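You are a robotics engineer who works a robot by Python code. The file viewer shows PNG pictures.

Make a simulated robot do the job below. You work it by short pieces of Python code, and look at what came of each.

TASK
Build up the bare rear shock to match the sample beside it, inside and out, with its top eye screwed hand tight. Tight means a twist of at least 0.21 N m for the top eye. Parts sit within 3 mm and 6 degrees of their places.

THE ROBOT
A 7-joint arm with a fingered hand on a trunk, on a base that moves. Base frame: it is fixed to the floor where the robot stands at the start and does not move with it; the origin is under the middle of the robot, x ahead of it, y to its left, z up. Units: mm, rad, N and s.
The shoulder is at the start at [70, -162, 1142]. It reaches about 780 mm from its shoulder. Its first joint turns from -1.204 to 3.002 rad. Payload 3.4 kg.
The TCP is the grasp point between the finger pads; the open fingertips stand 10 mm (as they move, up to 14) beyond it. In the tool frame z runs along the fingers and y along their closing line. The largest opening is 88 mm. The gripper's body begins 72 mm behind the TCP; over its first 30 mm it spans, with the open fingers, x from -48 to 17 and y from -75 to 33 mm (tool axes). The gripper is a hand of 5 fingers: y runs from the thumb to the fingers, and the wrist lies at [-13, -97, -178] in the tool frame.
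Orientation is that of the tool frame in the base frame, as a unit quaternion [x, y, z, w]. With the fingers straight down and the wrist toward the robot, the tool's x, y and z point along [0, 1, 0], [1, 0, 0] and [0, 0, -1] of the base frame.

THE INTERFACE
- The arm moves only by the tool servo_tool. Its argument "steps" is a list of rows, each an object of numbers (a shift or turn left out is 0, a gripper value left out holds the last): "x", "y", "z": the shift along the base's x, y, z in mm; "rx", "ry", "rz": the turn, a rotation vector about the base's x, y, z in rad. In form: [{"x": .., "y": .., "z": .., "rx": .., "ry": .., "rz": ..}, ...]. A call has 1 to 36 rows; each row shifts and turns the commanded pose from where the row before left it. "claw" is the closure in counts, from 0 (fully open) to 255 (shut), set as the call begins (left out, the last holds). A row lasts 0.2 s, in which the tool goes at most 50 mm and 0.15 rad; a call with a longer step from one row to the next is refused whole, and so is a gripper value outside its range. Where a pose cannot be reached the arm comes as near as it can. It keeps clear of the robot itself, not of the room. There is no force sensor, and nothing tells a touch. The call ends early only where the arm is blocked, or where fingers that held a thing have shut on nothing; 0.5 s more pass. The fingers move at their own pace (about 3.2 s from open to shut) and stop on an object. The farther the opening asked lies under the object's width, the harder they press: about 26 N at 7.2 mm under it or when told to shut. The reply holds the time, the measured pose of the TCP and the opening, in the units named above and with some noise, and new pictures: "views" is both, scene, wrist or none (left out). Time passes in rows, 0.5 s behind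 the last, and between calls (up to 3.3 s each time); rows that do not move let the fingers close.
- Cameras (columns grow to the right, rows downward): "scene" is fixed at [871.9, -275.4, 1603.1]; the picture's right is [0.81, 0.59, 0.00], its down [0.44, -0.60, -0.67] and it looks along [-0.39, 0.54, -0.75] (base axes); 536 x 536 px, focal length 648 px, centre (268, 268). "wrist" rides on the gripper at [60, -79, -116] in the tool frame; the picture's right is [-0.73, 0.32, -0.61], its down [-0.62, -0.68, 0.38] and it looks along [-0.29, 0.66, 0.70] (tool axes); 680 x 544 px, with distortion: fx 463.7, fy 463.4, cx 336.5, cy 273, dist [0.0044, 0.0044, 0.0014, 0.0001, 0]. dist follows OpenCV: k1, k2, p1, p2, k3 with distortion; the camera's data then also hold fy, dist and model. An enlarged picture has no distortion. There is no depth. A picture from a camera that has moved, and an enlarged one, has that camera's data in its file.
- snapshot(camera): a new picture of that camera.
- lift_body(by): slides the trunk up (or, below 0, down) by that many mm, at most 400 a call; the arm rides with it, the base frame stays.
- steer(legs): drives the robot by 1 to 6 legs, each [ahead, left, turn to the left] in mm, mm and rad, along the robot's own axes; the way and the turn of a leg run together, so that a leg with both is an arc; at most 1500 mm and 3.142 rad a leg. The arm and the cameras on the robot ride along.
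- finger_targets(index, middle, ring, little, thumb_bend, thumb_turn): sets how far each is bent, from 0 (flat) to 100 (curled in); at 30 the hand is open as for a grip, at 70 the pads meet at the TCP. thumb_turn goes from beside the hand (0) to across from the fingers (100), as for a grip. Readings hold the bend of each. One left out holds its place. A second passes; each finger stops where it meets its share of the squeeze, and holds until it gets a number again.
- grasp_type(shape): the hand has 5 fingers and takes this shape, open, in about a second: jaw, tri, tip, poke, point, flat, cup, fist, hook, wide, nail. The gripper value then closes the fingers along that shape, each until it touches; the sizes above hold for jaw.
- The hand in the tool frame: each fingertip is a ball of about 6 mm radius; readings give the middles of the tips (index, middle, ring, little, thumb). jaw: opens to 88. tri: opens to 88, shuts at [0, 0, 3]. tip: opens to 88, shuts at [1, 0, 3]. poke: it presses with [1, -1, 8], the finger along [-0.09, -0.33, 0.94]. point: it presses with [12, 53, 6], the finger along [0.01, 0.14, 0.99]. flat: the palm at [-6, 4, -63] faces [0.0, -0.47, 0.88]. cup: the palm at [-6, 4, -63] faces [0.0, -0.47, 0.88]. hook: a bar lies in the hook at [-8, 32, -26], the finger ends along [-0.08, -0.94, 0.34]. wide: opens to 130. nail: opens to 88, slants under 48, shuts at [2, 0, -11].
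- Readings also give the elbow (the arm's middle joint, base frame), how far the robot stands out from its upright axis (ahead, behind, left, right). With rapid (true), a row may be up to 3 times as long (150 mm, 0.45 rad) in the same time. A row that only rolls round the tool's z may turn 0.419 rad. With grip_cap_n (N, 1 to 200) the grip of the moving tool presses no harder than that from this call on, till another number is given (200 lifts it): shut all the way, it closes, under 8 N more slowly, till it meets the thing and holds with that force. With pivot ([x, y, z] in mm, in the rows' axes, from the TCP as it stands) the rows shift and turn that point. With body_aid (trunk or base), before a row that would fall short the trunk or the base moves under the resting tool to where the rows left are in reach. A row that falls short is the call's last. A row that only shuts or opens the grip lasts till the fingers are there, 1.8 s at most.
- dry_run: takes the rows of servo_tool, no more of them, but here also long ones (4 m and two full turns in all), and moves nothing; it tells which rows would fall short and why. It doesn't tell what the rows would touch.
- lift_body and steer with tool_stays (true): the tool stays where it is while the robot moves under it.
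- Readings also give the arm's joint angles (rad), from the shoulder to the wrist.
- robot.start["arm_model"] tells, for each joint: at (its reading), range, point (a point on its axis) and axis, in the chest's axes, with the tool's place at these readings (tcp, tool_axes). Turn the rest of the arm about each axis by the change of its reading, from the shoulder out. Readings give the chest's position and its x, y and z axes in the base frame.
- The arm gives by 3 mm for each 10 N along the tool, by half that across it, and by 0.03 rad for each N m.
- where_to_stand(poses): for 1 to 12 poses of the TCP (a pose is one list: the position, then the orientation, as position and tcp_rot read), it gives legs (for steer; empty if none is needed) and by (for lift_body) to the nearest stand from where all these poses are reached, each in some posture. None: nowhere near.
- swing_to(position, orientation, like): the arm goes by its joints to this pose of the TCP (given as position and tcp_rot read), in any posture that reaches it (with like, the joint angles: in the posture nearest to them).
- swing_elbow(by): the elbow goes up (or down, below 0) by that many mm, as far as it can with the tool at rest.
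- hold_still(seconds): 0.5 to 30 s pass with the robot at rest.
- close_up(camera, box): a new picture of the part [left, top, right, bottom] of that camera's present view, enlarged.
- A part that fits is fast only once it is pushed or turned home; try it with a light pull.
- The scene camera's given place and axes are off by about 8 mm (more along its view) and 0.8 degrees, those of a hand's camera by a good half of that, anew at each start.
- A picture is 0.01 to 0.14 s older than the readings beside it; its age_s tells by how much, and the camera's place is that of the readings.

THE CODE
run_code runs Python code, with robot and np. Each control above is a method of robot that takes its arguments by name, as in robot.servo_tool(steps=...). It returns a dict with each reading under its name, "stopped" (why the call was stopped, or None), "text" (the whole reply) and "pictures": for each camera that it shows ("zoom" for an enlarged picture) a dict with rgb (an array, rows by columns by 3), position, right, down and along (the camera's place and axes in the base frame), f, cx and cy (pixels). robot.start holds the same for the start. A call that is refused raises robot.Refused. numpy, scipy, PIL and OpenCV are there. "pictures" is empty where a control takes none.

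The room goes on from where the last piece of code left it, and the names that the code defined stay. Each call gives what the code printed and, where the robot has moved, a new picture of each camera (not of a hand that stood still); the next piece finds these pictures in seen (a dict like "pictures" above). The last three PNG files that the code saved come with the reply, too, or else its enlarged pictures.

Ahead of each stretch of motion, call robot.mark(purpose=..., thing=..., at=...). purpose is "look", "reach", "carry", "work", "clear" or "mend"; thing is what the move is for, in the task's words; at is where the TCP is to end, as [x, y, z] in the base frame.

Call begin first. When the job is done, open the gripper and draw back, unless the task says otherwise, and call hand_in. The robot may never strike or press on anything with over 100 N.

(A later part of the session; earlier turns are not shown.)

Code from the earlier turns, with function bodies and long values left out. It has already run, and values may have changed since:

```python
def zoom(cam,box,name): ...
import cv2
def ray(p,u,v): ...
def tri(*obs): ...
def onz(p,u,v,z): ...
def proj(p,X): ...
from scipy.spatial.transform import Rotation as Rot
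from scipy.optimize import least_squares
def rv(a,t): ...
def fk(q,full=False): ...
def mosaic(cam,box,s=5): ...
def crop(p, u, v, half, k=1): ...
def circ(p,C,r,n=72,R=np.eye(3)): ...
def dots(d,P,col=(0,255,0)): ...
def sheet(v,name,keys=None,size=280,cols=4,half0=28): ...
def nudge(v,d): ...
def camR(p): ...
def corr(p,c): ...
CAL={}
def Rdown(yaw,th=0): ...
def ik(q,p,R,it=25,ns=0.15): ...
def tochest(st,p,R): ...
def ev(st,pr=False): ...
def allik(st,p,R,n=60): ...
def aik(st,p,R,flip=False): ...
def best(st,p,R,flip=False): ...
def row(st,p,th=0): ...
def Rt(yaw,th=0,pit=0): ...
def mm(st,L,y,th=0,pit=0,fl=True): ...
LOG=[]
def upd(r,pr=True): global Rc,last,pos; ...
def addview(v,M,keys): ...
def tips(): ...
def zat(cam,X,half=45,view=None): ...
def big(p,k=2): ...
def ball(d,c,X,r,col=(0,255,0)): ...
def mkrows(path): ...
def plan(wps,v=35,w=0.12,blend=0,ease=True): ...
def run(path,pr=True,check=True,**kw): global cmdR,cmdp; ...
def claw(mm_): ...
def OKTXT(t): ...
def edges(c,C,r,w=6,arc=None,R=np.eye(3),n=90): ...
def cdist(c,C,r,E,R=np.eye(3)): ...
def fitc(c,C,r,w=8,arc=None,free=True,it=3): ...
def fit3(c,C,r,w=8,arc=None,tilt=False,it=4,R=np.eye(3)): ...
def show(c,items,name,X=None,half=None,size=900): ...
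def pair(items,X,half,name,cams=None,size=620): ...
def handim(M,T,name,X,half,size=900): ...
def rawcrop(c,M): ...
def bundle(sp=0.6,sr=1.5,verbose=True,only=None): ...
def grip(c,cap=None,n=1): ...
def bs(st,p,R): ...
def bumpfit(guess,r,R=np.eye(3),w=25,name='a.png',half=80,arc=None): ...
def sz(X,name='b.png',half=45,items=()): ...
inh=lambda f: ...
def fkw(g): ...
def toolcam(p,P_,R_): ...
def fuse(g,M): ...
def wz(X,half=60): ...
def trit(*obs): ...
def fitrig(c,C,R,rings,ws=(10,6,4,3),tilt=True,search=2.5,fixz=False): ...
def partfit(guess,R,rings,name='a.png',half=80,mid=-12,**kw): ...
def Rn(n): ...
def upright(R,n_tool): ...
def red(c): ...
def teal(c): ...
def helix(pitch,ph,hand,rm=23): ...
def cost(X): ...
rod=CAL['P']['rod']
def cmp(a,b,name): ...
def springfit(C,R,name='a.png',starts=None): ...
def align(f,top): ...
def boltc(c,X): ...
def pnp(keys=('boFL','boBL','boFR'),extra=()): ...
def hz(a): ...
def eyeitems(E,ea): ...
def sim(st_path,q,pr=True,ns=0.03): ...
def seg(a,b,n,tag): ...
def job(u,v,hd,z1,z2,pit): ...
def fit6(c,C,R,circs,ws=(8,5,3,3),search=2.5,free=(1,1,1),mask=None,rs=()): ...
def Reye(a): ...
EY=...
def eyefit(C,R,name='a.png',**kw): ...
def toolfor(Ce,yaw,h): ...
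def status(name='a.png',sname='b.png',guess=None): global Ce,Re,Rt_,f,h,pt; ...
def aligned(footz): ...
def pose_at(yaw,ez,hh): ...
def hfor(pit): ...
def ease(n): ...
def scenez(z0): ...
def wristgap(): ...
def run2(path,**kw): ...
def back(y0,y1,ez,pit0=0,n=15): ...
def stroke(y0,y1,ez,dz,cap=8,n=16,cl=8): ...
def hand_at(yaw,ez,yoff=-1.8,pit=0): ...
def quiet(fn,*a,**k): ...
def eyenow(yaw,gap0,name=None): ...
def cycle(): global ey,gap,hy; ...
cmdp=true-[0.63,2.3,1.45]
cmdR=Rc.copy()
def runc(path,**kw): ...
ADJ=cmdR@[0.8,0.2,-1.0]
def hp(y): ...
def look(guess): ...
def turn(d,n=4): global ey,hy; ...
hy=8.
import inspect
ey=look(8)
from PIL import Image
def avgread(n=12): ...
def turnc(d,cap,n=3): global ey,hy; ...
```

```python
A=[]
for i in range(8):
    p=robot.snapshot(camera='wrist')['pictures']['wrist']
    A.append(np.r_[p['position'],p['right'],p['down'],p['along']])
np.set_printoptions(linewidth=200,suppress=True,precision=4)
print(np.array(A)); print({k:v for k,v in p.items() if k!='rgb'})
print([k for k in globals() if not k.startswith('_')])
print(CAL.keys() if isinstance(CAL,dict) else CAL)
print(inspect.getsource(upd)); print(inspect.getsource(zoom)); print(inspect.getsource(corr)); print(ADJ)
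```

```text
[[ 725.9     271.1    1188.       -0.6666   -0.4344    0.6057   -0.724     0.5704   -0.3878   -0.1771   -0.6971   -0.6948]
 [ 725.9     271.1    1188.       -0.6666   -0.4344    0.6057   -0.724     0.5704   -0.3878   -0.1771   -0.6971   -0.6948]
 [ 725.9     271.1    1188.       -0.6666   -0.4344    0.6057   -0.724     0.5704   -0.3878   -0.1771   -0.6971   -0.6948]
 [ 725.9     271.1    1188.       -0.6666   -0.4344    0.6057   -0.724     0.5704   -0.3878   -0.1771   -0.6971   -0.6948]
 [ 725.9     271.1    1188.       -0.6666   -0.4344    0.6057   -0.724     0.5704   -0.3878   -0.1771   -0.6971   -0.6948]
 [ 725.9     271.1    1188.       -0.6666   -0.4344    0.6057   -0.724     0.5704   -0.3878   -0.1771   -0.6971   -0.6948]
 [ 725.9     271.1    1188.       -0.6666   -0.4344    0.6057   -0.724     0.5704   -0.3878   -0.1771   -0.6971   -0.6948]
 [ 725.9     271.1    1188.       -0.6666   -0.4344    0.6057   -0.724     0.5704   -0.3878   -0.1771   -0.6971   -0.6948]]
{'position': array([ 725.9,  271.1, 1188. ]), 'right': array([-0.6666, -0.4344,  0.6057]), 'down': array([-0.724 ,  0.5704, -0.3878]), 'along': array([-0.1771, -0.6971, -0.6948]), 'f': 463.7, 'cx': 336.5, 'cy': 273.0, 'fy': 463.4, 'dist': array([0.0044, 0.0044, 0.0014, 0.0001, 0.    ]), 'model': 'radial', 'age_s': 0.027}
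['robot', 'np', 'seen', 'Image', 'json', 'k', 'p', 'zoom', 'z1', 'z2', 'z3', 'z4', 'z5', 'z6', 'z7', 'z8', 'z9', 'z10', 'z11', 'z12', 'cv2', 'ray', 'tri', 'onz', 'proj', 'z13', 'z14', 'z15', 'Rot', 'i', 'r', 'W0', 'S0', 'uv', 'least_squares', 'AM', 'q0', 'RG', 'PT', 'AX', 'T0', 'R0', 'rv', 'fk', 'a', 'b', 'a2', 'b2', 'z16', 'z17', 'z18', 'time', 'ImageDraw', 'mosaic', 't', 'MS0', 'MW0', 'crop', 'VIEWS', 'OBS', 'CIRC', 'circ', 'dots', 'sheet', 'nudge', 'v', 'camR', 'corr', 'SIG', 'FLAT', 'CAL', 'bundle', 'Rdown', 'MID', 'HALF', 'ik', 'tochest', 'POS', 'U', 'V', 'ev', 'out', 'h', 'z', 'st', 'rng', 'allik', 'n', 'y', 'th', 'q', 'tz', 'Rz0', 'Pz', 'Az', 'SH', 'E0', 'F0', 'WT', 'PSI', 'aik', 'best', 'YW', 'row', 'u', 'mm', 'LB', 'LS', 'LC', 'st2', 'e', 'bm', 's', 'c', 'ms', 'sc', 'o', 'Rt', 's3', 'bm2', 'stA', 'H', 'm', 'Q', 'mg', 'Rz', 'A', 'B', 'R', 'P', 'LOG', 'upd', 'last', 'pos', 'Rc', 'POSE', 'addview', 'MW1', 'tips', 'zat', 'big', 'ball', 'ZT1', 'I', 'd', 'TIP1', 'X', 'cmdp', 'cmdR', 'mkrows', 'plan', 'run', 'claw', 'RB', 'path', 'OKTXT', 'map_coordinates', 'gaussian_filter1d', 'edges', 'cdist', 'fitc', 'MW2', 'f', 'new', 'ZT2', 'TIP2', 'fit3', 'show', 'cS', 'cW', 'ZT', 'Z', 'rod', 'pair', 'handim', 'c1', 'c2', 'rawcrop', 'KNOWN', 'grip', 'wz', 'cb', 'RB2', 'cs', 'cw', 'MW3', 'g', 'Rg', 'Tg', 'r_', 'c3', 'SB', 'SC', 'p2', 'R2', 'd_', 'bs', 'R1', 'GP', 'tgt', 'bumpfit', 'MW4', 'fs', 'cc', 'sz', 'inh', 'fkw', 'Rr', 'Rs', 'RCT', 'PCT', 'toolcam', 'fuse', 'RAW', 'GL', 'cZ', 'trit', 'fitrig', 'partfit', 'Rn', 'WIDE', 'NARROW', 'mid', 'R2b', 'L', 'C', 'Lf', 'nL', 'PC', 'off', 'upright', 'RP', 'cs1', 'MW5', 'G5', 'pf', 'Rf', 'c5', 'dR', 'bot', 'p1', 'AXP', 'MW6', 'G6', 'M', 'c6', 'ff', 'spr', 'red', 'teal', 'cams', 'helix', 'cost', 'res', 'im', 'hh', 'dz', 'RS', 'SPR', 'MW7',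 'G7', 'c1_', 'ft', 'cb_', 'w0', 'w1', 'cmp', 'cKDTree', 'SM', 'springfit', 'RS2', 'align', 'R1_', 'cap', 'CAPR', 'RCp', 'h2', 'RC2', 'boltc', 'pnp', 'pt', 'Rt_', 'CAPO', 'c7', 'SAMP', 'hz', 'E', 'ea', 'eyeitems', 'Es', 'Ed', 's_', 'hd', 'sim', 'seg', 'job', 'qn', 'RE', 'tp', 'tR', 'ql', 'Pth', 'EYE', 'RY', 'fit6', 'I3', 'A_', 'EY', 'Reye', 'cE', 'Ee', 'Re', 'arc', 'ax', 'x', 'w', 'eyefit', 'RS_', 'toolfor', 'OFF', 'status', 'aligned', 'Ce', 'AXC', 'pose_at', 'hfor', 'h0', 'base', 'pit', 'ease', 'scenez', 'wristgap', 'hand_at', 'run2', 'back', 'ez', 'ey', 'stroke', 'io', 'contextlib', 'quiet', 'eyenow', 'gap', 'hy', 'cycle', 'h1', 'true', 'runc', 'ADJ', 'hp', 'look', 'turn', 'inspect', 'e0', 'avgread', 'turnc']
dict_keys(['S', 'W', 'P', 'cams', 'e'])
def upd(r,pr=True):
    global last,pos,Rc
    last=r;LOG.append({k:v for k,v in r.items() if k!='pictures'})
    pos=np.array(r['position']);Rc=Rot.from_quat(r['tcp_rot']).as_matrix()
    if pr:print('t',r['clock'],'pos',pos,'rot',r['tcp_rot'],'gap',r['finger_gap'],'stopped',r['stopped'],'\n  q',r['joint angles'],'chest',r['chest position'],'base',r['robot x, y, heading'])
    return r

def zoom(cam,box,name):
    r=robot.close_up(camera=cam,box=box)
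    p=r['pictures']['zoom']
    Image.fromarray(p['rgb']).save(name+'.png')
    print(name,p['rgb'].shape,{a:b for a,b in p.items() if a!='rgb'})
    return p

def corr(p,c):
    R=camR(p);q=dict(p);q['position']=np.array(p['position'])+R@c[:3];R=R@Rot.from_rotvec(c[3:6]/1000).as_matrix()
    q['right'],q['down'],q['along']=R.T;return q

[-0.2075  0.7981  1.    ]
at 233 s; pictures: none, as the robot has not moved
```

```python
TIL={'bolt1':(98,380,808),'bolt2':(36,485,808),'bolt3':(130,514,808),'capedge':(215,420,1024),'spanner':(368,205,805),'blocks':(175,70,815),'sbolt':(78,203,808),
     'papers':(530,480,0),'tarp':(420,455,0),'bike':(450,40,300),'bike2':(640,120,600),'bike3':(540,60,700),'gear':(395,100,850),'tray':(290,245,830)}
def tiles(TIL,h=28):
    out={}
    for k,(u,v,z) in TIL.items():
        out[k]=robot.close_up(camera='wrist',box=[u-h,v-h,u+h,v+h])['pictures']['zoom']
    return out
TA=tiles(TIL); TA2=tiles(TIL)
print(TA['bolt1']['rgb'].shape,{a:b for a,b in TA['bolt1'].items() if a!='rgb'})
def tiledelta(TA,TB,TIL,tcp):
    rows=[];rhs=[];nm=[]
    for k,(u,v,z) in TIL.items():
        a,b=[cv2.GaussianBlur(cv2.cvtColor(T[k]['rgb'],cv2.COLOR_RGB2GRAY).astype(np.float32),(0,0),2) for T in(TA,TB)]
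        H_,W_=a.shape;m=int(min(H_,W_)*0.25)
        cc=cv2.matchTemplate(b,a[m:-m,m:-m],cv2.TM_CCOEFF_NORMED);j,i=np.unravel_index(cc.argmax(),cc.shape)
        if not(0<j<cc.shape[0]-1 and 0<i<cc.shape[1]-1) or cc.max()<0.9: print('skip',k,cc.max());continue
        sx=i-m+0.5*(cc[j,i-1]-cc[j,i+1])/(cc[j,i-1]-2*cc[j,i]+cc[j,i+1]);sy=j-m+0.5*(cc[j-1,i]-cc[j+1,i])/(cc[j-1,i]-2*cc[j,i]+cc[j+1,i])
        c=TA[k];R=camR(c);d=R@np.array([(W_/2-c['cx'])/c['f'],(H_/2-c['cy'])/c['f'],1]);X=c['position']+d*(z-c['position'][2])/d[2]
        def pr(x):
            dR=Rot.from_rotvec(np.radians(x[3:])).as_matrix();P=tcp+x[:3]+dR@(c['position']-tcp);q=(dR@R).T@(X-P);return c['f']*q[:2]/q[2]
        J=np.array([(pr(np.eye(6)[n]*1e-3)-pr(np.zeros(6)))/1e-3 for n in range(6)]).T
        rows.append(J);rhs.append([sx,sy]);nm.append(k)
    J=np.vstack(rows);y=np.ravel(rhs)
    s=least_squares(lambda x:J@x-y,np.linalg.lstsq(J,y,rcond=None)[0],loss='soft_l1',f_scale=0.5)
    print('shift mm',s.x[:3].round(2),'rot deg',s.x[3:].round(3),'res',dict(zip(nm,np.linalg.norm(s.fun.reshape(-1,2),axis=1).round(1))))
    return s.x
tiledelta(TA,TA2,TIL,pos)
Image.fromarray(np.vstack([np.hstack([cv2.resize(TA[k]['rgb'],(160,160),interpolation=cv2.INTER_AREA) for k in list(TIL)[i:i+7]]) for i in(0,7)])).save('a.png')
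for L_ in LOG[-22:]:
    R_=Rot.from_quat(L_['tcp_rot']).as_matrix()
    print(L_['clock'],round(float(np.degrees(np.arctan2(R_[1,1],R_[0,1]))),2),L_['position'],L_['finger_gap'],[L_['fingertips'][i] for i in(0,1,4)],L_['joint angles'])
```

```text
(545, 680, 3) {'position': array([ 725.9,  271.1, 1188. ]), 'right': array([-0.6666, -0.4344,  0.6057]), 'down': array([-0.724 ,  0.5704, -0.3878]), 'along': array([-0.1771, -0.6971, -0.6948]), 'f': 4517.0, 'cx': 2657.8, 'cy': -765.9, 'age_s': 0.027}
shift mm [ 0. -0.  0.] rot deg [0. 0. 0.] res {'bolt1': np.float64(0.0), 'bolt2': np.float64(0.0), 'bolt3': np.float64(0.0), 'capedge': np.float64(0.0), 'spanner': np.float64(0.0), 'blocks': np.float64(0.0), 'sbolt': np.float64(0.0), 'papers': np.float64(0.0), 'tarp': np.float64(0.0), 'bike': np.float64(0.0), 'bike2': np.float64(0.0), 'bike3': np.float64(0.0), 'gear': np.float64(0.0), 'tray': np.float64(0.0)}
177.7 -73.79 [684.2, 184.1, 1072.8] 13.3 [[7.2, 11.4, 2.8], [-8.8, 12.3, 4.0], [0.1, -12.4, 2.0]] [1.508, 0.698, -2.168, 1.485, 1.093, -1.415, 2.478]
182.3 106.8 [682.4, 187.4, 1073.1] 47.1 [[7.3, 28.6, 2.4], [-8.2, 30.0, 3.9], [0.5, -30.5, 2.3]] [1.222, 0.803, -1.67, 0.773, 2.323, -1.314, -1.934]
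187.4 -73.45 [683.9, 185.2, 1073.6] 13.4 [[7.7, 12.5, 3.6], [-7.3, 12.3, 2.4], [1.5, -12.3, 2.5]] [1.489, 0.705, -2.14, 1.487, 1.07, -1.422, 2.475]
192.2 106.1 [682.8, 187.7, 1074.1] 46.6 [[7.9, 29.7, 3.0], [-6.7, 30.2, 2.6], [-0.3, -30.2, 2.3]] [1.236, 0.808, -1.705, 0.785, 2.347, -1.295, -1.927]
197.2 -74.02 [684.4, 183.7, 1072.3] 11.9 [[7.4, 11.0, 4.1], [-7.4, 10.7, 3.8], [-1.2, -14.0, 2.1]] [1.497, 0.696, -2.161, 1.477, 1.086, -1.415, 2.48]
202.0 107.61 [682.7, 188.2, 1071.6] 47.4 [[7.0, 29.6, 3.4], [-7.3, 29.6, 3.2], [0.3, -31.2, 2.0]] [1.239, 0.791, -1.728, 0.756, 2.368, -1.311, -1.969]
207.5 -74.02 [683.3, 184.7, 1071.4] 13.0 [[8.3, 11.1, 3.4], [-8.0, 11.5, 3.4], [0.3, -12.9, 1.9]] [1.491, 0.702, -2.143, 1.482, 1.075, -1.428, 2.48]
211.4 36.15 [683.7, 185.6, 1070.7] 47.1 [[7.8, 29.8, 2.9], [-7.6, 30.0, 3.1], [0.2, -30.4, 1.8]] [1.735, 0.976, -2.576, 1.557, 1.445, -0.066, 0.298]
214.7 -44.72 [684.7, 191.2, 1069.4] 15.5 [[6.3, 4.0, 0.1], [-5.4, 18.6, 4.1], [-5.5, -15.7, 1.3]] [1.267, 0.897, -1.819, 1.665, 0.668, -1.358, 2.049]
217.0 -44.46 [686.7, 186.4, 1069.3] 49.5 [[7.7, 30.5, 2.9], [-6.1, 32.1, 4.2], [-0.2, -32.0, 2.5]] [1.276, 0.901, -1.82, 1.662, 0.677, -1.358, 2.032]
219.6 28.66 [684.0, 185.1, 1069.6] 43.1 [[7.3, 27.5, 3.6], [-7.2, 28.4, 3.3], [0.5, -27.4, 2.1]] [1.527, 1.093, -2.215, 1.597, 1.031, -0.288, 0.658]
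220.6 28.66 [683.6, 184.9, 1071.7] 21.5 [[6.3, 14.9, 3.2], [-7.6, 13.8, 3.5], [0.1, -17.0, 1.5]] [1.534, 1.096, -2.217, 1.604, 1.037, -0.291, 0.654]
222.2 14.29 [685.6, 182.8, 1070.1] 11.1 [[11.1, 11.5, 3.2], [-13.7, 11.1, 3.0], [4.0, -12.5, 2.3]] [1.36, 1.133, -1.976, 1.682, 0.689, -0.524, 1.101]
223.9 8.19 [684.0, 184.9, 1073.2] 31.6 [[7.1, 21.6, 2.6], [-8.2, 21.1, 3.1], [1.0, -20.7, 1.6]] [1.326, 1.129, -1.925, 1.716, 0.623, -0.634, 1.241]
225.3 8.19 [683.0, 183.5, 1072.5] 21.4 [[6.7, 11.8, 1.4], [-6.7, 15.6, 1.9], [0.1, -11.5, 1.0]] [1.325, 1.127, -1.925, 1.716, 0.623, -0.635, 1.239]
226.4 -3.89 [684.0, 183.9, 1071.5] 18.1 [[7.3, 10.4, 1.4], [-8.2, 14.9, 3.4], [-0.4, -13.2, 1.7]] [1.276, 1.101, -1.859, 1.745, 0.557, -0.822, 1.461]
227.6 -13.97 [683.7, 184.0, 1071.3] 18.0 [[5.7, 9.8, 2.3], [-8.2, 14.9, 3.4], [-0.4, -13.2, 1.7]] [1.25, 1.066, -1.819, 1.758, 0.543, -0.977, 1.618]
228.6 -28.92 [682.3, 183.2, 1070.5] 18.0 [[5.7, 9.8, 2.3], [-8.2, 14.9, 3.4], [-1.4, -13.3, 2.1]] [1.22, 1.005, -1.766, 1.74, 0.572, -1.187, 1.817]
229.5 -43.95 [682.5, 182.8, 1071.0] 16.5 [[6.9, 9.0, 0.8], [-6.8, 14.8, 2.9], [-0.5, -13.0, 2.3]] [1.25, 0.929, -1.791, 1.691, 0.653, -1.353, 2.028]
230.5 -58.68 [681.3, 182.0, 1069.7] 16.5 [[6.9, 9.0, 0.8], [-7.1, 15.6, 5.0], [-0.9, -12.3, 2.1]] [1.382, 0.824, -1.976, 1.606, 0.833, -1.415, 2.276]
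231.4 -68.68 [682.4, 184.1, 1069.8] 15.3 [[5.7, 9.7, 0.5], [-8.6, 16.5, 3.1], [-1.4, -11.5, 0.6]] [1.47, 0.74, -2.114, 1.536, 0.993, -1.419, 2.429]
232.6 -80.71 [679.8, 184.1, 1070.1] 14.1 [[8.2, 9.0, 1.3], [-8.9, 14.4, 4.1], [-0.8, -11.0, 1.6]] [1.527, 0.653, -2.225, 1.438, 1.192, -1.408, 2.571]
at 233 s; pictures: a.png
```

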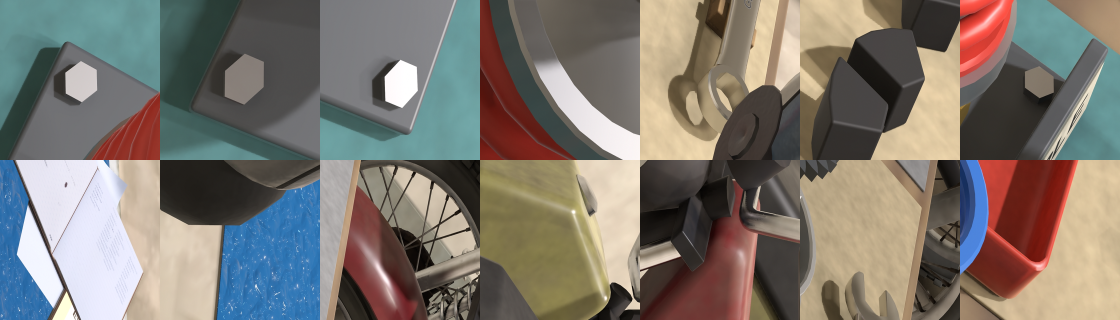

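```python
TIL={'bolt1':(98,380,812),'bolt2':(36,485,812),'bolt3':(130,514,812),'capedge':(205,385,1024),'spanner':(380,140,805),'blocks':(175,70,815),'sbolt':(70,203,812),
     'papers':(530,480,0),'tarp':(450,510,0),'tarp2':(490,515,0),'bike':(460,35,300),'bike2':(640,120,600),'gear':(330,100,850),'tray':(290,245,830),'blue':(230,222,965)}
TA=tiles(TIL);pA=pos.copy();RA=Rc.copy()
robot.mark(purpose='work',thing='top eye',at=[float(v) for v in cmdp])
grip(claw(47))
TB=tiles(TIL)
x=tiledelta(TA,TB,TIL,pA)
print('readings',(pos-pA).round(1),np.degrees(Rot.from_matrix(Rc@RA.T).as_rotvec()).round(2))
print('torque est',-np.radians(x[5])/0.03)
ey=look(ey)
```

```text
t 234.2 pos [ 683.2  185.7 1071.5] rot [0.997, 0.078, 0.002, -0.001] gap 47.0 stopped None 
  q [1.531, 0.654, -2.222, 1.433, 1.199, -1.408, 2.564] chest [126.0, 387.1, 1440.2] base [124.4, 392.6, 0.194]
  tips [[7.6, 28.6, 4.1], [-6.2, 29.7, 2.1], [-21.6, -6.0, -46.4], [-30.9, -5.9, -52.7], [0.2, -30.4, 2.9]] [48.0, 49.0, 95.0, 97.0, 48.0, 100.0]
shift mm [2.52 1.37 2.13] rot deg [ 0.291  0.055 -0.268] res {'bolt1': np.float64(0.2), 'bolt2': np.float64(0.5), 'bolt3': np.float64(0.3), 'capedge': np.float64(4.0), 'spanner': np.float64(0.2), 'blocks': np.float64(1.1), 'sbolt': np.float64(1.7), 'papers': np.float64(0.8), 'tarp': np.float64(0.2), 'tarp2': np.float64(0.3), 'bike': np.float64(0.8), 'bike2': np.float64(2.2), 'gear': np.float64(1.1), 'tray': np.float64(0.4), 'blue': np.float64(9.7)}
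readings [3.4 1.6 1.4] [ 0.34  0.03 -0.34]
torque est 0.15616067552790563
t 234.2 cmd -81.0 hand -81.1 eye -55.1 lag 25.9 tool [ 1.1 -0.4  3.3] res 0.025 open 47.0 [[7.6, 28.6, 4.1], [-6.2, 29.7, 2.1], [0.2, -30.4, 2.9]]
at 234 s; pictures: scene, wrist, a.png
```

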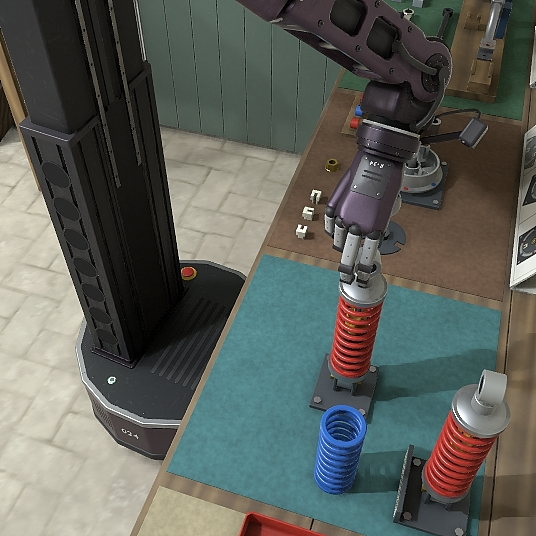

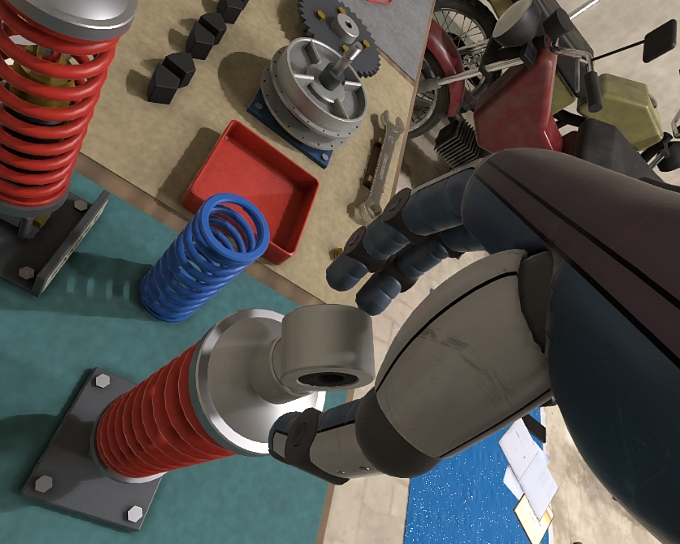

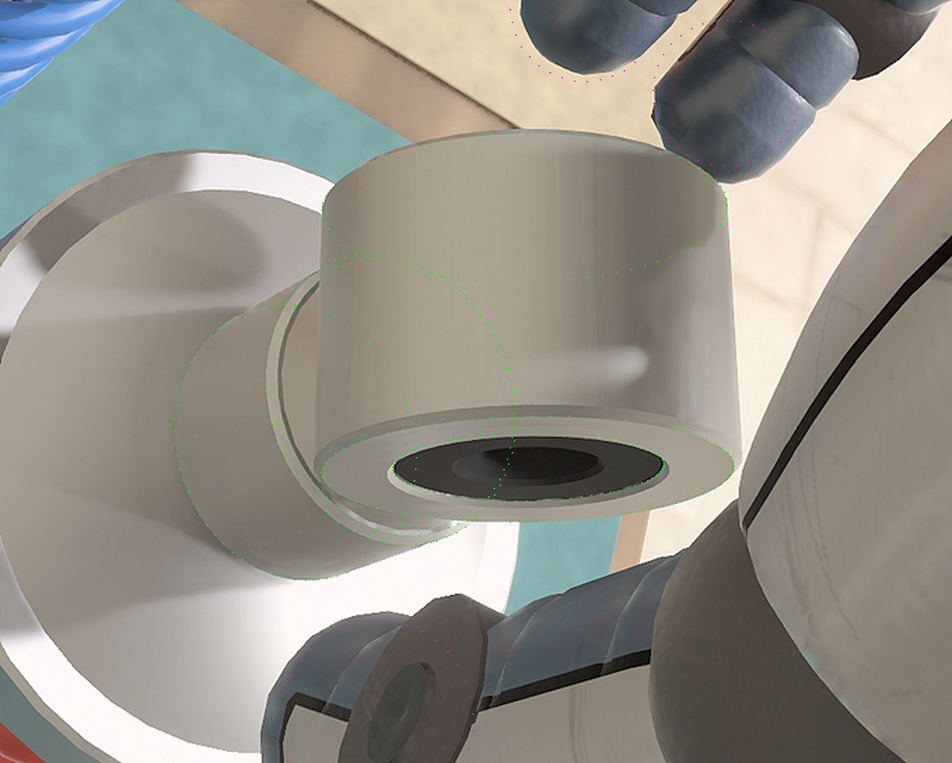

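```python
JO=np.array([13.5,0.2,1.3])
def jp(y):
    p,R=hp(y);return p+R@JO,R
for y1 in(-38,):
    for y2 in(-110,-120,-130,-140,-150,-165):
        path=[jp(a) for a in np.linspace(hy,y1,5)[1:]]+[jp(a) for a in np.linspace(y1,y2,16)[1:]]
        print(y2,robot.dry_run(steps=mkrows(path))['text'].split('\nfingertips')[0][:400])
for y1 in(120,130,142):
    path=[jp(a) for a in np.linspace(hy,y1,25)[1:]]
    print(y1,robot.dry_run(steps=mkrows(path))['text'].split('\nfingertips')[0][:400])
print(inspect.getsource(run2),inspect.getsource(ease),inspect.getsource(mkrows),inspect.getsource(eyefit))
```

```text
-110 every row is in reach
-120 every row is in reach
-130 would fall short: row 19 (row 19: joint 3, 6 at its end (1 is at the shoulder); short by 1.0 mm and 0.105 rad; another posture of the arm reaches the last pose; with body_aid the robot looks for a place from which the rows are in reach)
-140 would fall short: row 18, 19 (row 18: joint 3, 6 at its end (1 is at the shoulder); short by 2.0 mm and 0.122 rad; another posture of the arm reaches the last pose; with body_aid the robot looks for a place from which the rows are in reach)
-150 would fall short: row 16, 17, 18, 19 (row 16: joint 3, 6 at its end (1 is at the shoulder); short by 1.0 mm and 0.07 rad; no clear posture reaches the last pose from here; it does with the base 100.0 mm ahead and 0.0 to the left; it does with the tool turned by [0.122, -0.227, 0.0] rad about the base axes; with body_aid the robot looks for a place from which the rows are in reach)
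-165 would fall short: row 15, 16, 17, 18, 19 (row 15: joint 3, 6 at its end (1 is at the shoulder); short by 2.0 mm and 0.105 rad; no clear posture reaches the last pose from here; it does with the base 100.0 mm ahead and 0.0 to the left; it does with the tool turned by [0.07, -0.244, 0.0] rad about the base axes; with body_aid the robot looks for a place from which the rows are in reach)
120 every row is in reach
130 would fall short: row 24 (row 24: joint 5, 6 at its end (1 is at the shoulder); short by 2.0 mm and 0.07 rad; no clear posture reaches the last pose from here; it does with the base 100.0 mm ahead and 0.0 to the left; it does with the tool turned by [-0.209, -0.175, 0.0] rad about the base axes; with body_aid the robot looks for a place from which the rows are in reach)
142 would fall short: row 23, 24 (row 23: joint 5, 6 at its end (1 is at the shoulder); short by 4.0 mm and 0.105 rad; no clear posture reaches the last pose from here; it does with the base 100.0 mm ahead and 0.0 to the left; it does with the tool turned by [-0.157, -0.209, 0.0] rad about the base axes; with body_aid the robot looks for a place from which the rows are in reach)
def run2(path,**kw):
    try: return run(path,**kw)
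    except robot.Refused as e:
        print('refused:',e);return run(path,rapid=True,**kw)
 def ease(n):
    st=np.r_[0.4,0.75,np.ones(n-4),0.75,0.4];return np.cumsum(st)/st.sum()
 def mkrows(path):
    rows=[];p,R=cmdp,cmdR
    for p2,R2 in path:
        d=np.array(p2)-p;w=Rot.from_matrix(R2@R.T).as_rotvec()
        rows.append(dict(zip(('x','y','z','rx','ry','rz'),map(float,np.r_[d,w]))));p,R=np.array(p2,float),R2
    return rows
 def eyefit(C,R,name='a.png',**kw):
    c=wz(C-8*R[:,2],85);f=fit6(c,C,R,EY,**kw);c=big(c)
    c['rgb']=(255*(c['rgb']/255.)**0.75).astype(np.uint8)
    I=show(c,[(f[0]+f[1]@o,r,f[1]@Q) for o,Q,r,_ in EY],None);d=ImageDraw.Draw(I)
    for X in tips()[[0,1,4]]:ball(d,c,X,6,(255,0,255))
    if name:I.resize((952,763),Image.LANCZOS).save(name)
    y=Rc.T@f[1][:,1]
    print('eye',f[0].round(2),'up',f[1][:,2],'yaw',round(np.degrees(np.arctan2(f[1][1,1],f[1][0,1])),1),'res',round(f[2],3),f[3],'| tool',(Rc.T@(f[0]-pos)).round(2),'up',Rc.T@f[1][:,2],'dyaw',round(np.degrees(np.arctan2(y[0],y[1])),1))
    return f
at 234 s; pictures: scene, wrist
```

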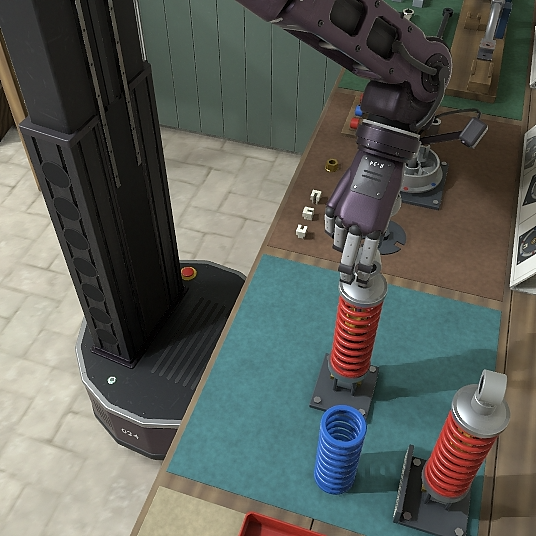

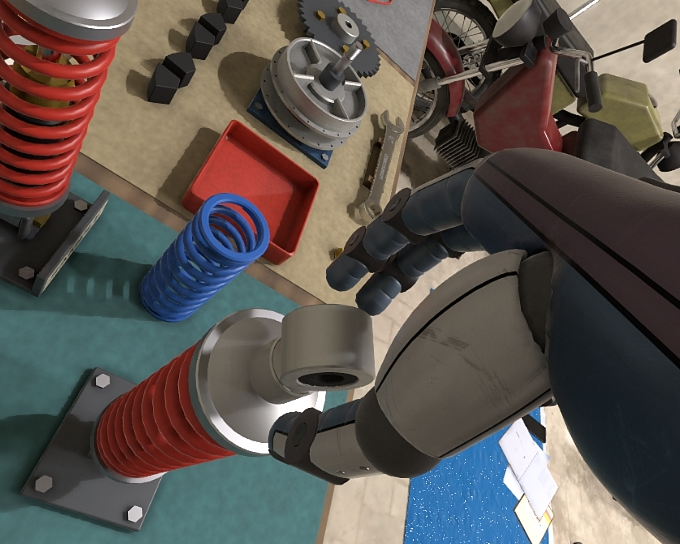

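```python
def lookj(guess):
    f=quiet(eyefit,np.r_[rod[:2],1069]+ (Rc@[-12,-1,1.5]+pos-np.r_[rod[:2],1069]),Reye(guess),rs=[[0,0,a] for a in(-.3,-.2,-.15,-.1,-.05,.05,.1,.15,.2,.3)],name='a.png')
    y=float(np.degrees(np.arctan2(f[1][1,1],f[1][0,1])));hh=float(np.degrees(np.arctan2(Rc[1,1],Rc[0,1])))
    et=Rc.T@(f[0]-pos);n=Rc.T@f[1][:,1];n[2]=0;n/=np.linalg.norm(n);t=np.array([n[1],-n[0],0])
    T=np.array(last['fingertips'])
    print('t',last['clock'],'cmd',round(hy,1),'hand',round(hh,2),'eye',round(y,1),'lag',round(y-hh,1),'tool',et.round(1),'res',round(f[2],3),'open',last['finger_gap'],'poserr(tool)',(Rc.T@(pos-cmdp)).round(1))
    print('  tips',T[[0,1,2,4]].tolist(),last['bend']);print('  on eye (tang,norm,z)',np.c_[(T-et)@t,(T-et)@n,(T-et)[:,2]][[0,1,2,4]].round(1).tolist())
    return y
robot.mark(purpose='work',thing='top eye',at=[float(v) for v in jp(-40)[0]])
r=upd(robot.grasp_type(shape='jaw'));print(r['fingertips'])
path=[]
for s in ease(6):
    p,R=hp(hy+(-40-hy)*s);path.append((p+R@JO*s,R))
runc(path,claw=claw(44));hy=-40.
ey=lookj(ey)
sz(np.r_[rod[:2],1065],'b.png',45)
```

```text
t 235.1 pos [ 683.1  185.7 1071.4] rot [0.997, 0.078, 0.002, -0.001] gap 86.0 stopped None 
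  q [1.531, 0.654, -2.222, 1.433, 1.199, -1.408, 2.564] chest [125.9, 387.0, 1440.2] base [124.4, 392.6, 0.194]
[[4.7, 48.8, 1.6], [-9.3, 50.1, 4.0], [-23.3, 42.1, 1.9], [-36.9, 38.9, -10.8], [0.3, -51.0, 0.7]]
Traceback (most recent call last):
  File "code104", line 14, in <module>
    runc(path,claw=claw(44));hy=-40.
    ~~~~^^^^^^^^^^^^^^^^^^^^
  File "code90", line 9, in runc
    r=run(path,**kw)
  File "code21", line 26, in run
    r=upd(robot.servo_tool(steps=rows,**kw),pr)
          ~~~~~~~~~~~~~~~~^^^^^^^^^^^^^^^^^
Refused: row 3 steps farther than a row can; nothing moved
at 235 s; pictures: scene, wrist
```

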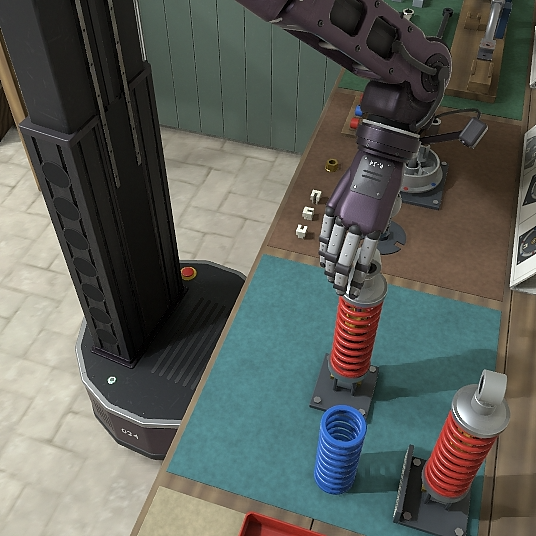

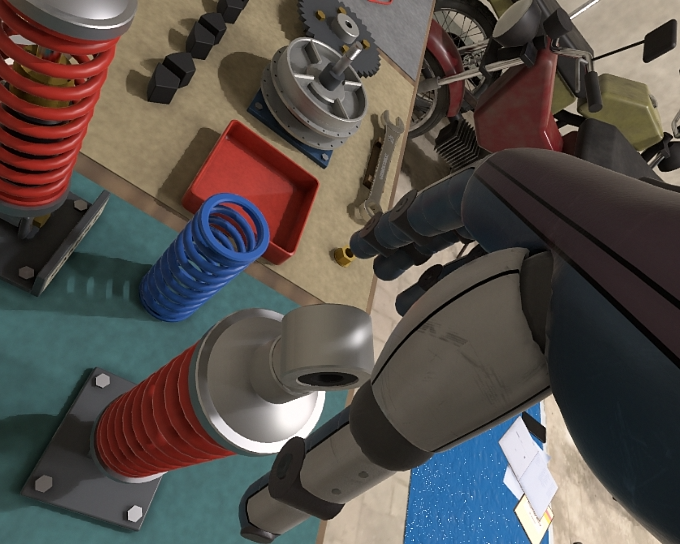

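```python
path=[]
for s in ease(7):
    p,R=hp(hy+(-40-hy)*s);path.append((p+R@JO*s,R))
runc(path,claw=claw(40));hy=-40.
ey=lookj(ey)
sz(np.r_[rod[:2],1065],'b.png',45)
```

```text
t 236.9 pos [ 692.6  194.8 1070.3] rot [0.906, 0.422, 0.003, -0.003] gap 40.3 stopped None 
  q [1.515, 0.826, -2.197, 1.658, 0.756, -1.164, 2.15] chest [125.1, 386.3, 1441.0] base [124.4, 392.6, 0.194]
  err [0.5 1.7 0.4] [ 0.46 -0.17 -0.05]
t 236.9 cmd -40.0 hand -40.05 eye -55.1 lag -15.0 tool [-13.1  -1.9   0.8] res 0.026 open 40.3 poserr(tool) [ 1.6 -0.8 -0.4]
  tips [[5.5, 26.5, 2.9], [-8.6, 25.8, 2.7], [-22.4, 26.4, -0.2], [-0.5, -27.2, 2.6]] [52.0, 52.0, 52.0, 52.0, 50.0, 100.0]
  on eye (tang,norm,z) [[25.3, 22.6, 2.1], [11.5, 25.6, 1.9], [-1.6, 29.8, -1.0], [5.6, -27.7, 1.8]]
at 237 s; pictures: scene, wrist, a.png, b.png
```

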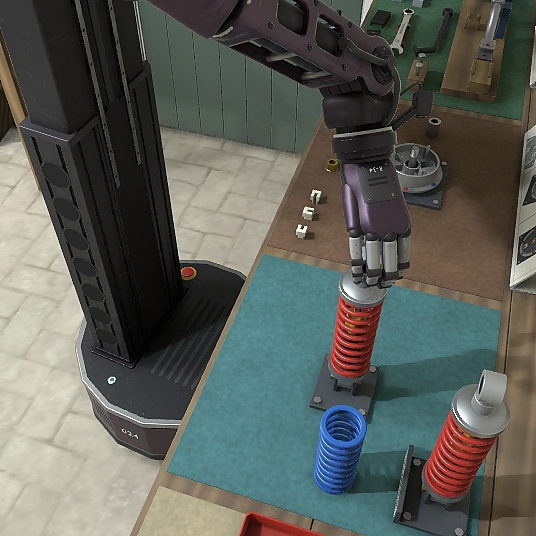

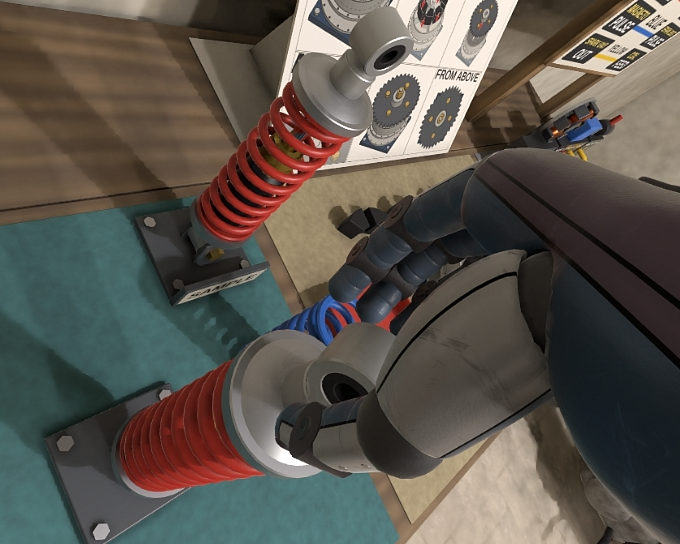

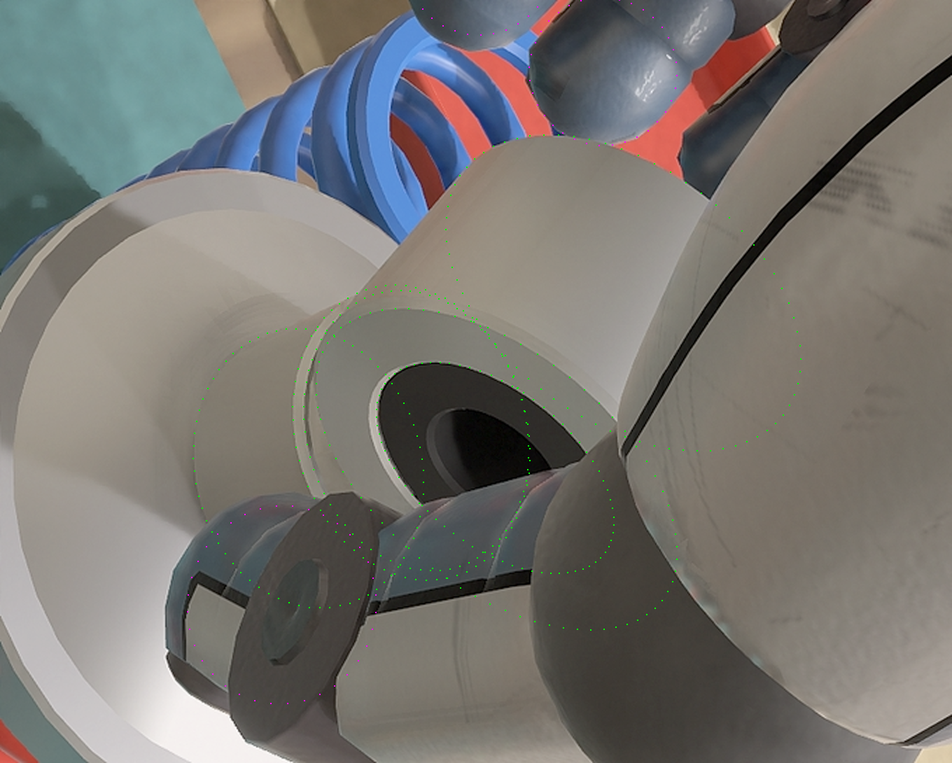

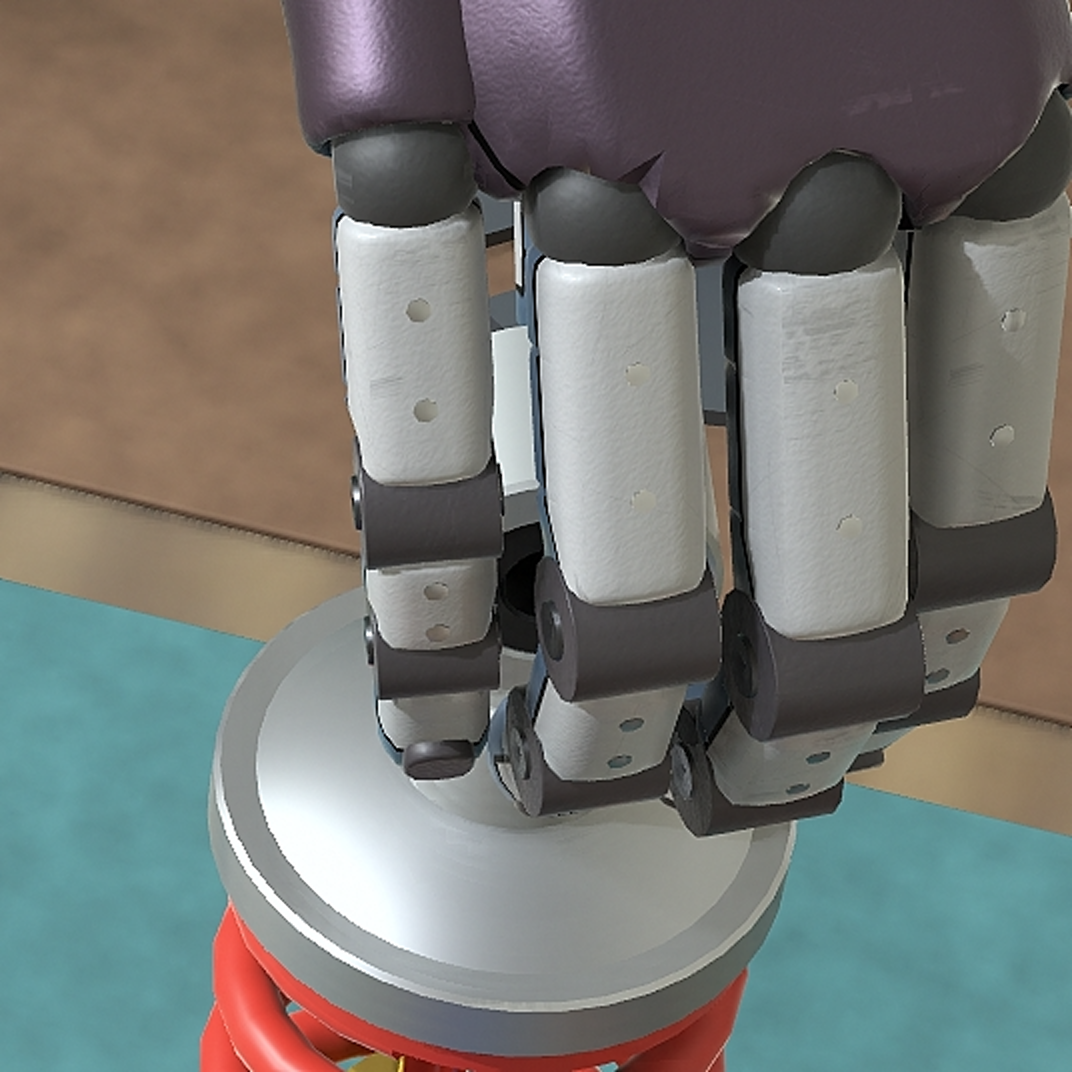

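```python
TIL={'bolt1':(65,443,812),'bolt2':(101,514,812),'bolt3':(155,392,812),'sb1':(150,222,812),'sb2':(178,280,812),'seye':(388,57,1069),'wood':(60,215,802),'wood2':(100,60,802),'foot':(230,75,805),
     'floor':(530,512,0),'floor2':(630,505,30),'capedge':(262,452,1024),'mat':(260,510,802),'edge':(405,510,802)}
TA=tiles(TIL);pA=pos.copy();RA=Rc.copy()
robot.mark(purpose='work',thing='top eye',at=[float(v) for v in cmdp])
grip(claw(5),16)
TB=tiles(TIL)
x=tiledelta(TA,TB,TIL,pA)
print('readings',(pos-pA).round(1),np.degrees(Rot.from_matrix(Rc@RA.T).as_rotvec()).round(2))
def torq(x,p):   # x: give of the hand under load; clockwise twist on the eye about the rod
    F=-x[:3]/np.array([.15,.15,.3]);T=-np.radians(x[5])/0.03;r_=(p-rod)[:2]/1000
    return -(T+r_[0]*F[1]-r_[1]*F[0]),-T,F.round(1)
print(torq(x,pos))
ey=lookj(ey-3)
sz(np.r_[rod[:2],1065],'b.png',45)
```

```text
t 238.5 pos [ 692.5  195.6 1069.5] rot [0.906, 0.422, 0.004, -0.004] gap 11.6 stopped None 
  q [1.515, 0.826, -2.197, 1.66, 0.756, -1.164, 2.152] chest [125.2, 386.5, 1440.9] base [124.4, 392.6, 0.194]
  tips [[3.2, 2.7, 1.7], [-8.8, 13.6, 3.9], [-23.4, 10.2, 0.3], [-34.7, 6.6, -9.8], [0.4, -10.9, 1.6]] [72.0, 62.0, 66.0, 70.0, 63.0, 100.0]
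skip capedge 0.73483014
shift mm [-0.11  1.06 -0.01] rot deg [ 0.041 -0.047  0.047] res {'bolt1': np.float64(0.3), 'bolt2': np.float64(0.1), 'bolt3': np.float64(0.6), 'sb1': np.float64(0.1), 'sb2': np.float64(0.4), 'seye': np.float64(0.4), 'wood': np.float64(1.1), 'wood2': np.float64(0.1), 'foot': np.float64(1.1), 'floor': np.float64(1.1), 'floor2': np.float64(1.9), 'mat': np.float64(0.1), 'edge': np.float64(0.7)}
readings [-0.1  0.8 -0.8] [ 0.15 -0.06 -0.  ]
(np.float64(0.10340870669906996), np.float64(0.02731298324412965), array([ 0.7, -7.1,  0. ]))
t 238.5 cmd -40.0 hand -40.05 eye -57.7 lag -17.7 tool [-14.4  -0.4   2.2] res 0.055 open 11.6 poserr(tool) [ 2.2 -1.3  0.5]
  tips [[3.2, 2.7, 1.7], [-8.8, 13.6, 3.9], [-23.4, 10.2, 0.3], [0.4, -10.9, 1.6]] [72.0, 62.0, 66.0, 70.0, 63.0, 100.0]
  on eye (tang,norm,z) [[17.7, -2.4, -0.5], [9.6, 11.7, 1.7], [-5.4, 12.9, -1.9], [10.9, -14.5, -0.6]]
at 238 s; pictures: scene, wrist, a.png, b.png
```

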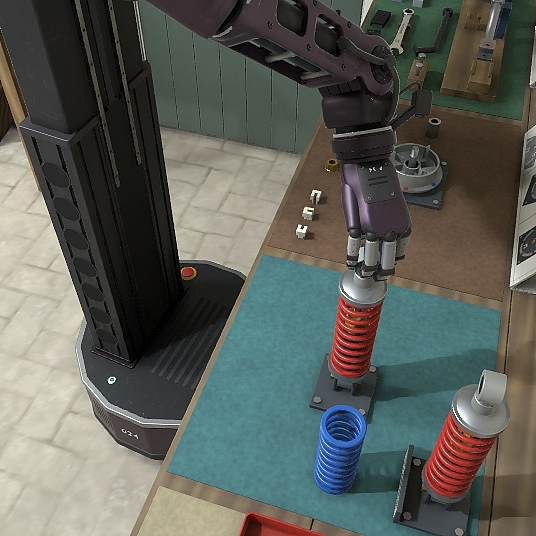

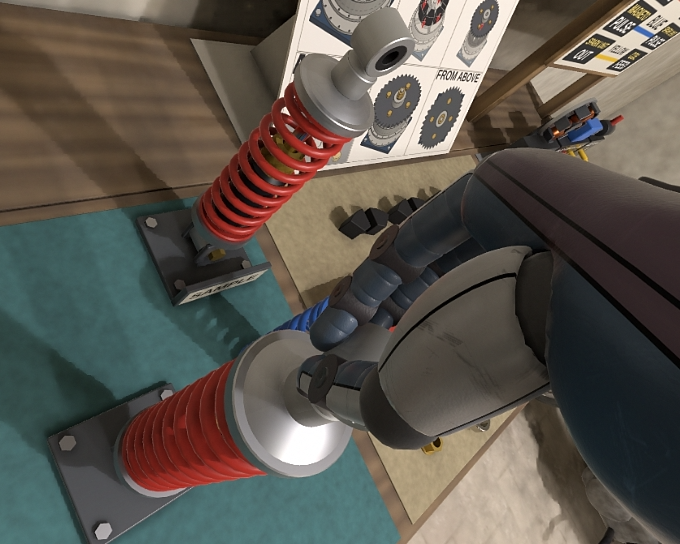

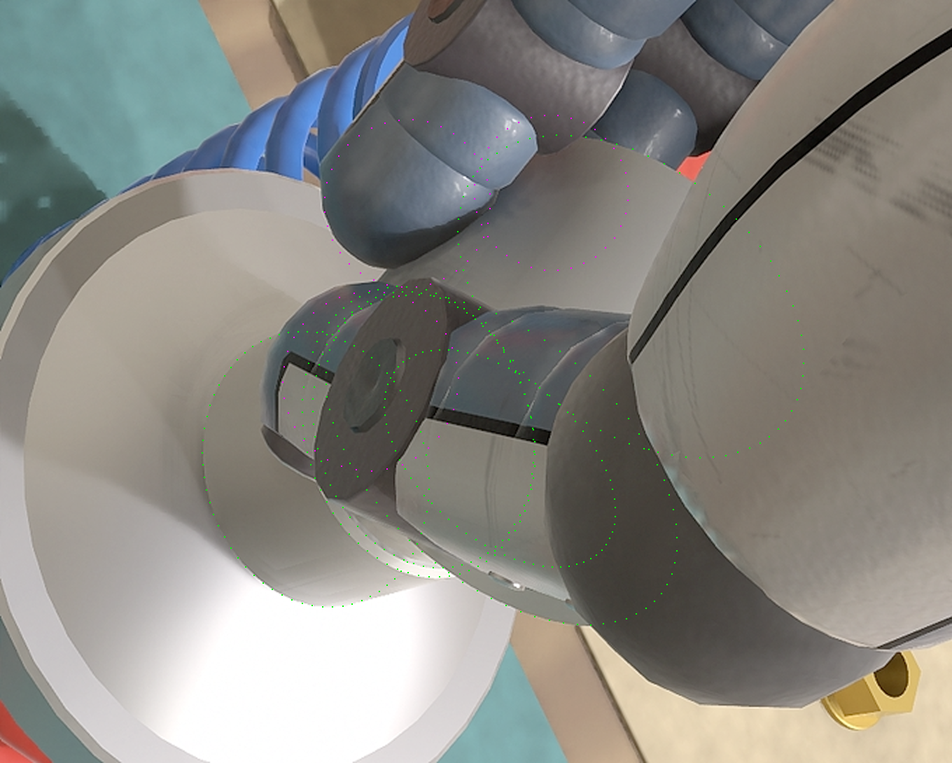

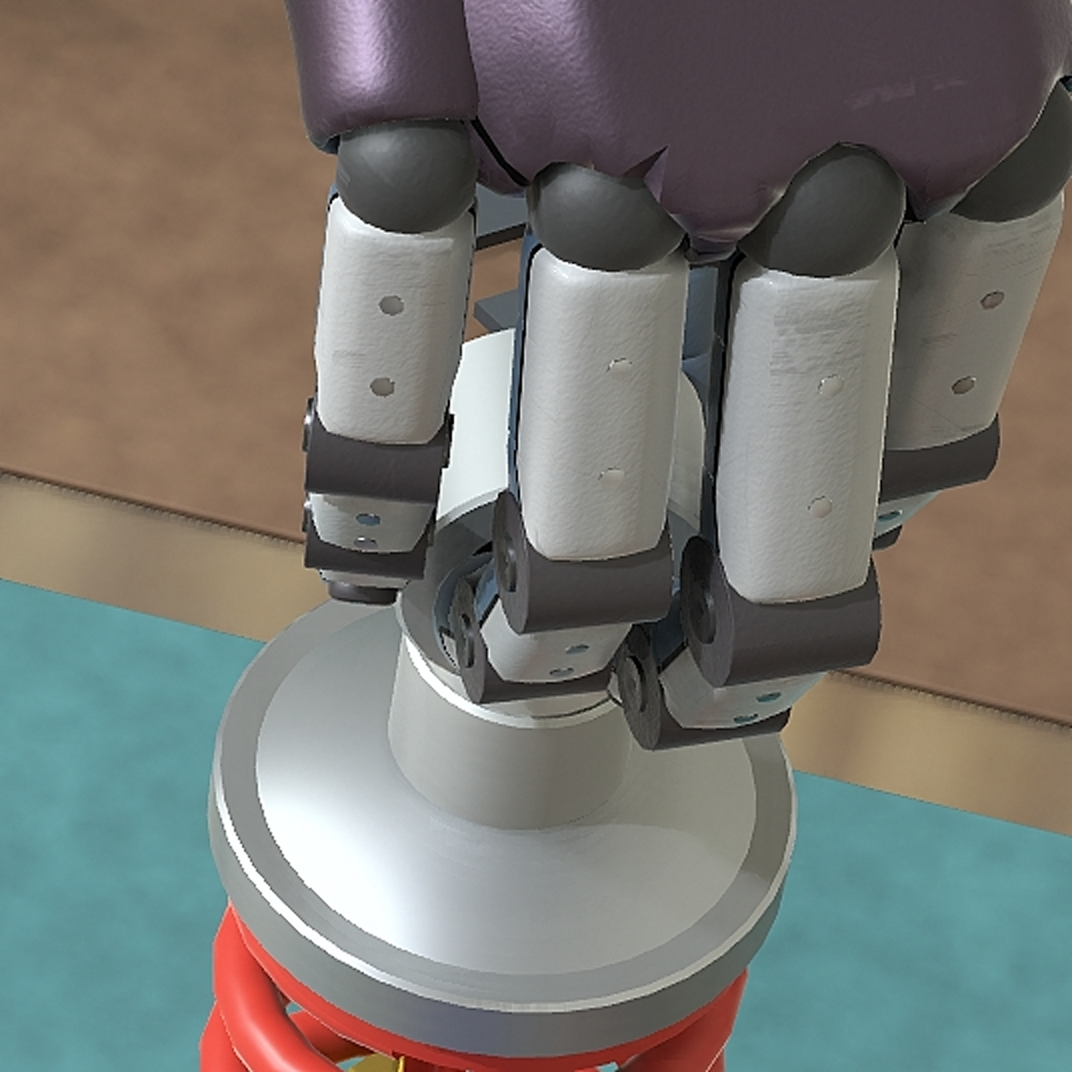

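```python
def turnj(d,cap,n=4,cl=5):
    global hy,ey
    quiet(runc,[jp(hy-d*(i+1)/n) for i in range(n)],claw=claw(cl),grip_cap_n=cap);hy-=d;ey=lookj(ey-d*0.7)
    print('  roterr',np.degrees(Rot.from_matrix(Rc@cmdR.T).as_rotvec()).round(2),'poserr',(pos-cmdp).round(1),last['joint angles'])
robot.mark(purpose='work',thing='top eye',at=[float(v) for v in jp(hy-20)[0]])
turnj(20,20)
sz(np.r_[rod[:2],1065],'b.png',45)
print(EY)
```

```text
t 239.8 cmd -60.0 hand -59.62 eye -88.9 lag -29.3 tool [-15.2  -0.1   3. ] res 0.106 open 9.7 poserr(tool) [ 2.4 -3.  -0.5]
  tips [[4.6, 4.1, 2.6], [-10.0, 12.9, 3.7], [-22.8, 14.0, 1.4], [-3.1, -14.2, 1.5]] [71.0, 63.0, 63.0, 71.0, 63.0, 100.0]
  on eye (tang,norm,z) [[19.3, -6.1, -0.4], [10.9, 8.7, 0.7], [0.3, 16.0, -1.6], [3.7, -18.3, -1.5]]
  roterr [ 0.26 -0.52  0.38] poserr [0.6 3.8 0.6] [1.468, 0.749, -2.108, 1.536, 0.923, -1.34, 2.316]
[(array([  0., -10.,   0.]), array([[ 1.,  0.,  0.],
       [ 0.,  0., -1.],
       [ 0.,  1.,  0.]]), 14.4, None), (array([ 0. , -9.6,  0. ]), array([[ 1.,  0.,  0.],
       [ 0.,  0., -1.],
       [ 0.,  1.,  0.]]), 9.5, None), (array([0. , 9.4, 0. ]), array([[ 1.,  0.,  0.],
       [ 0.,  0., -1.],
       [ 0.,  1.,  0.]]), 15.0, (215, 0)), (array([  0. ,   0. , -32.4]), array([[1., 0., 0.],
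       [0., 1., 0.],
       [0., 0., 1.]]), 11.5, (85, 235)), (array([  0. ,   0. , -17.6]), array([[1., 0., 0.],
       [0., 1., 0.],
       [0., 0., 1.]]), 11.5, (85, 235)), (array([  0.,   0., -17.]), array([[1., 0., 0.],
       [0., 1., 0.],
       [0., 0., 1.]]), 10.9, (85, 235))]
at 240 s; pictures: scene, wrist, a.png, b.png
```

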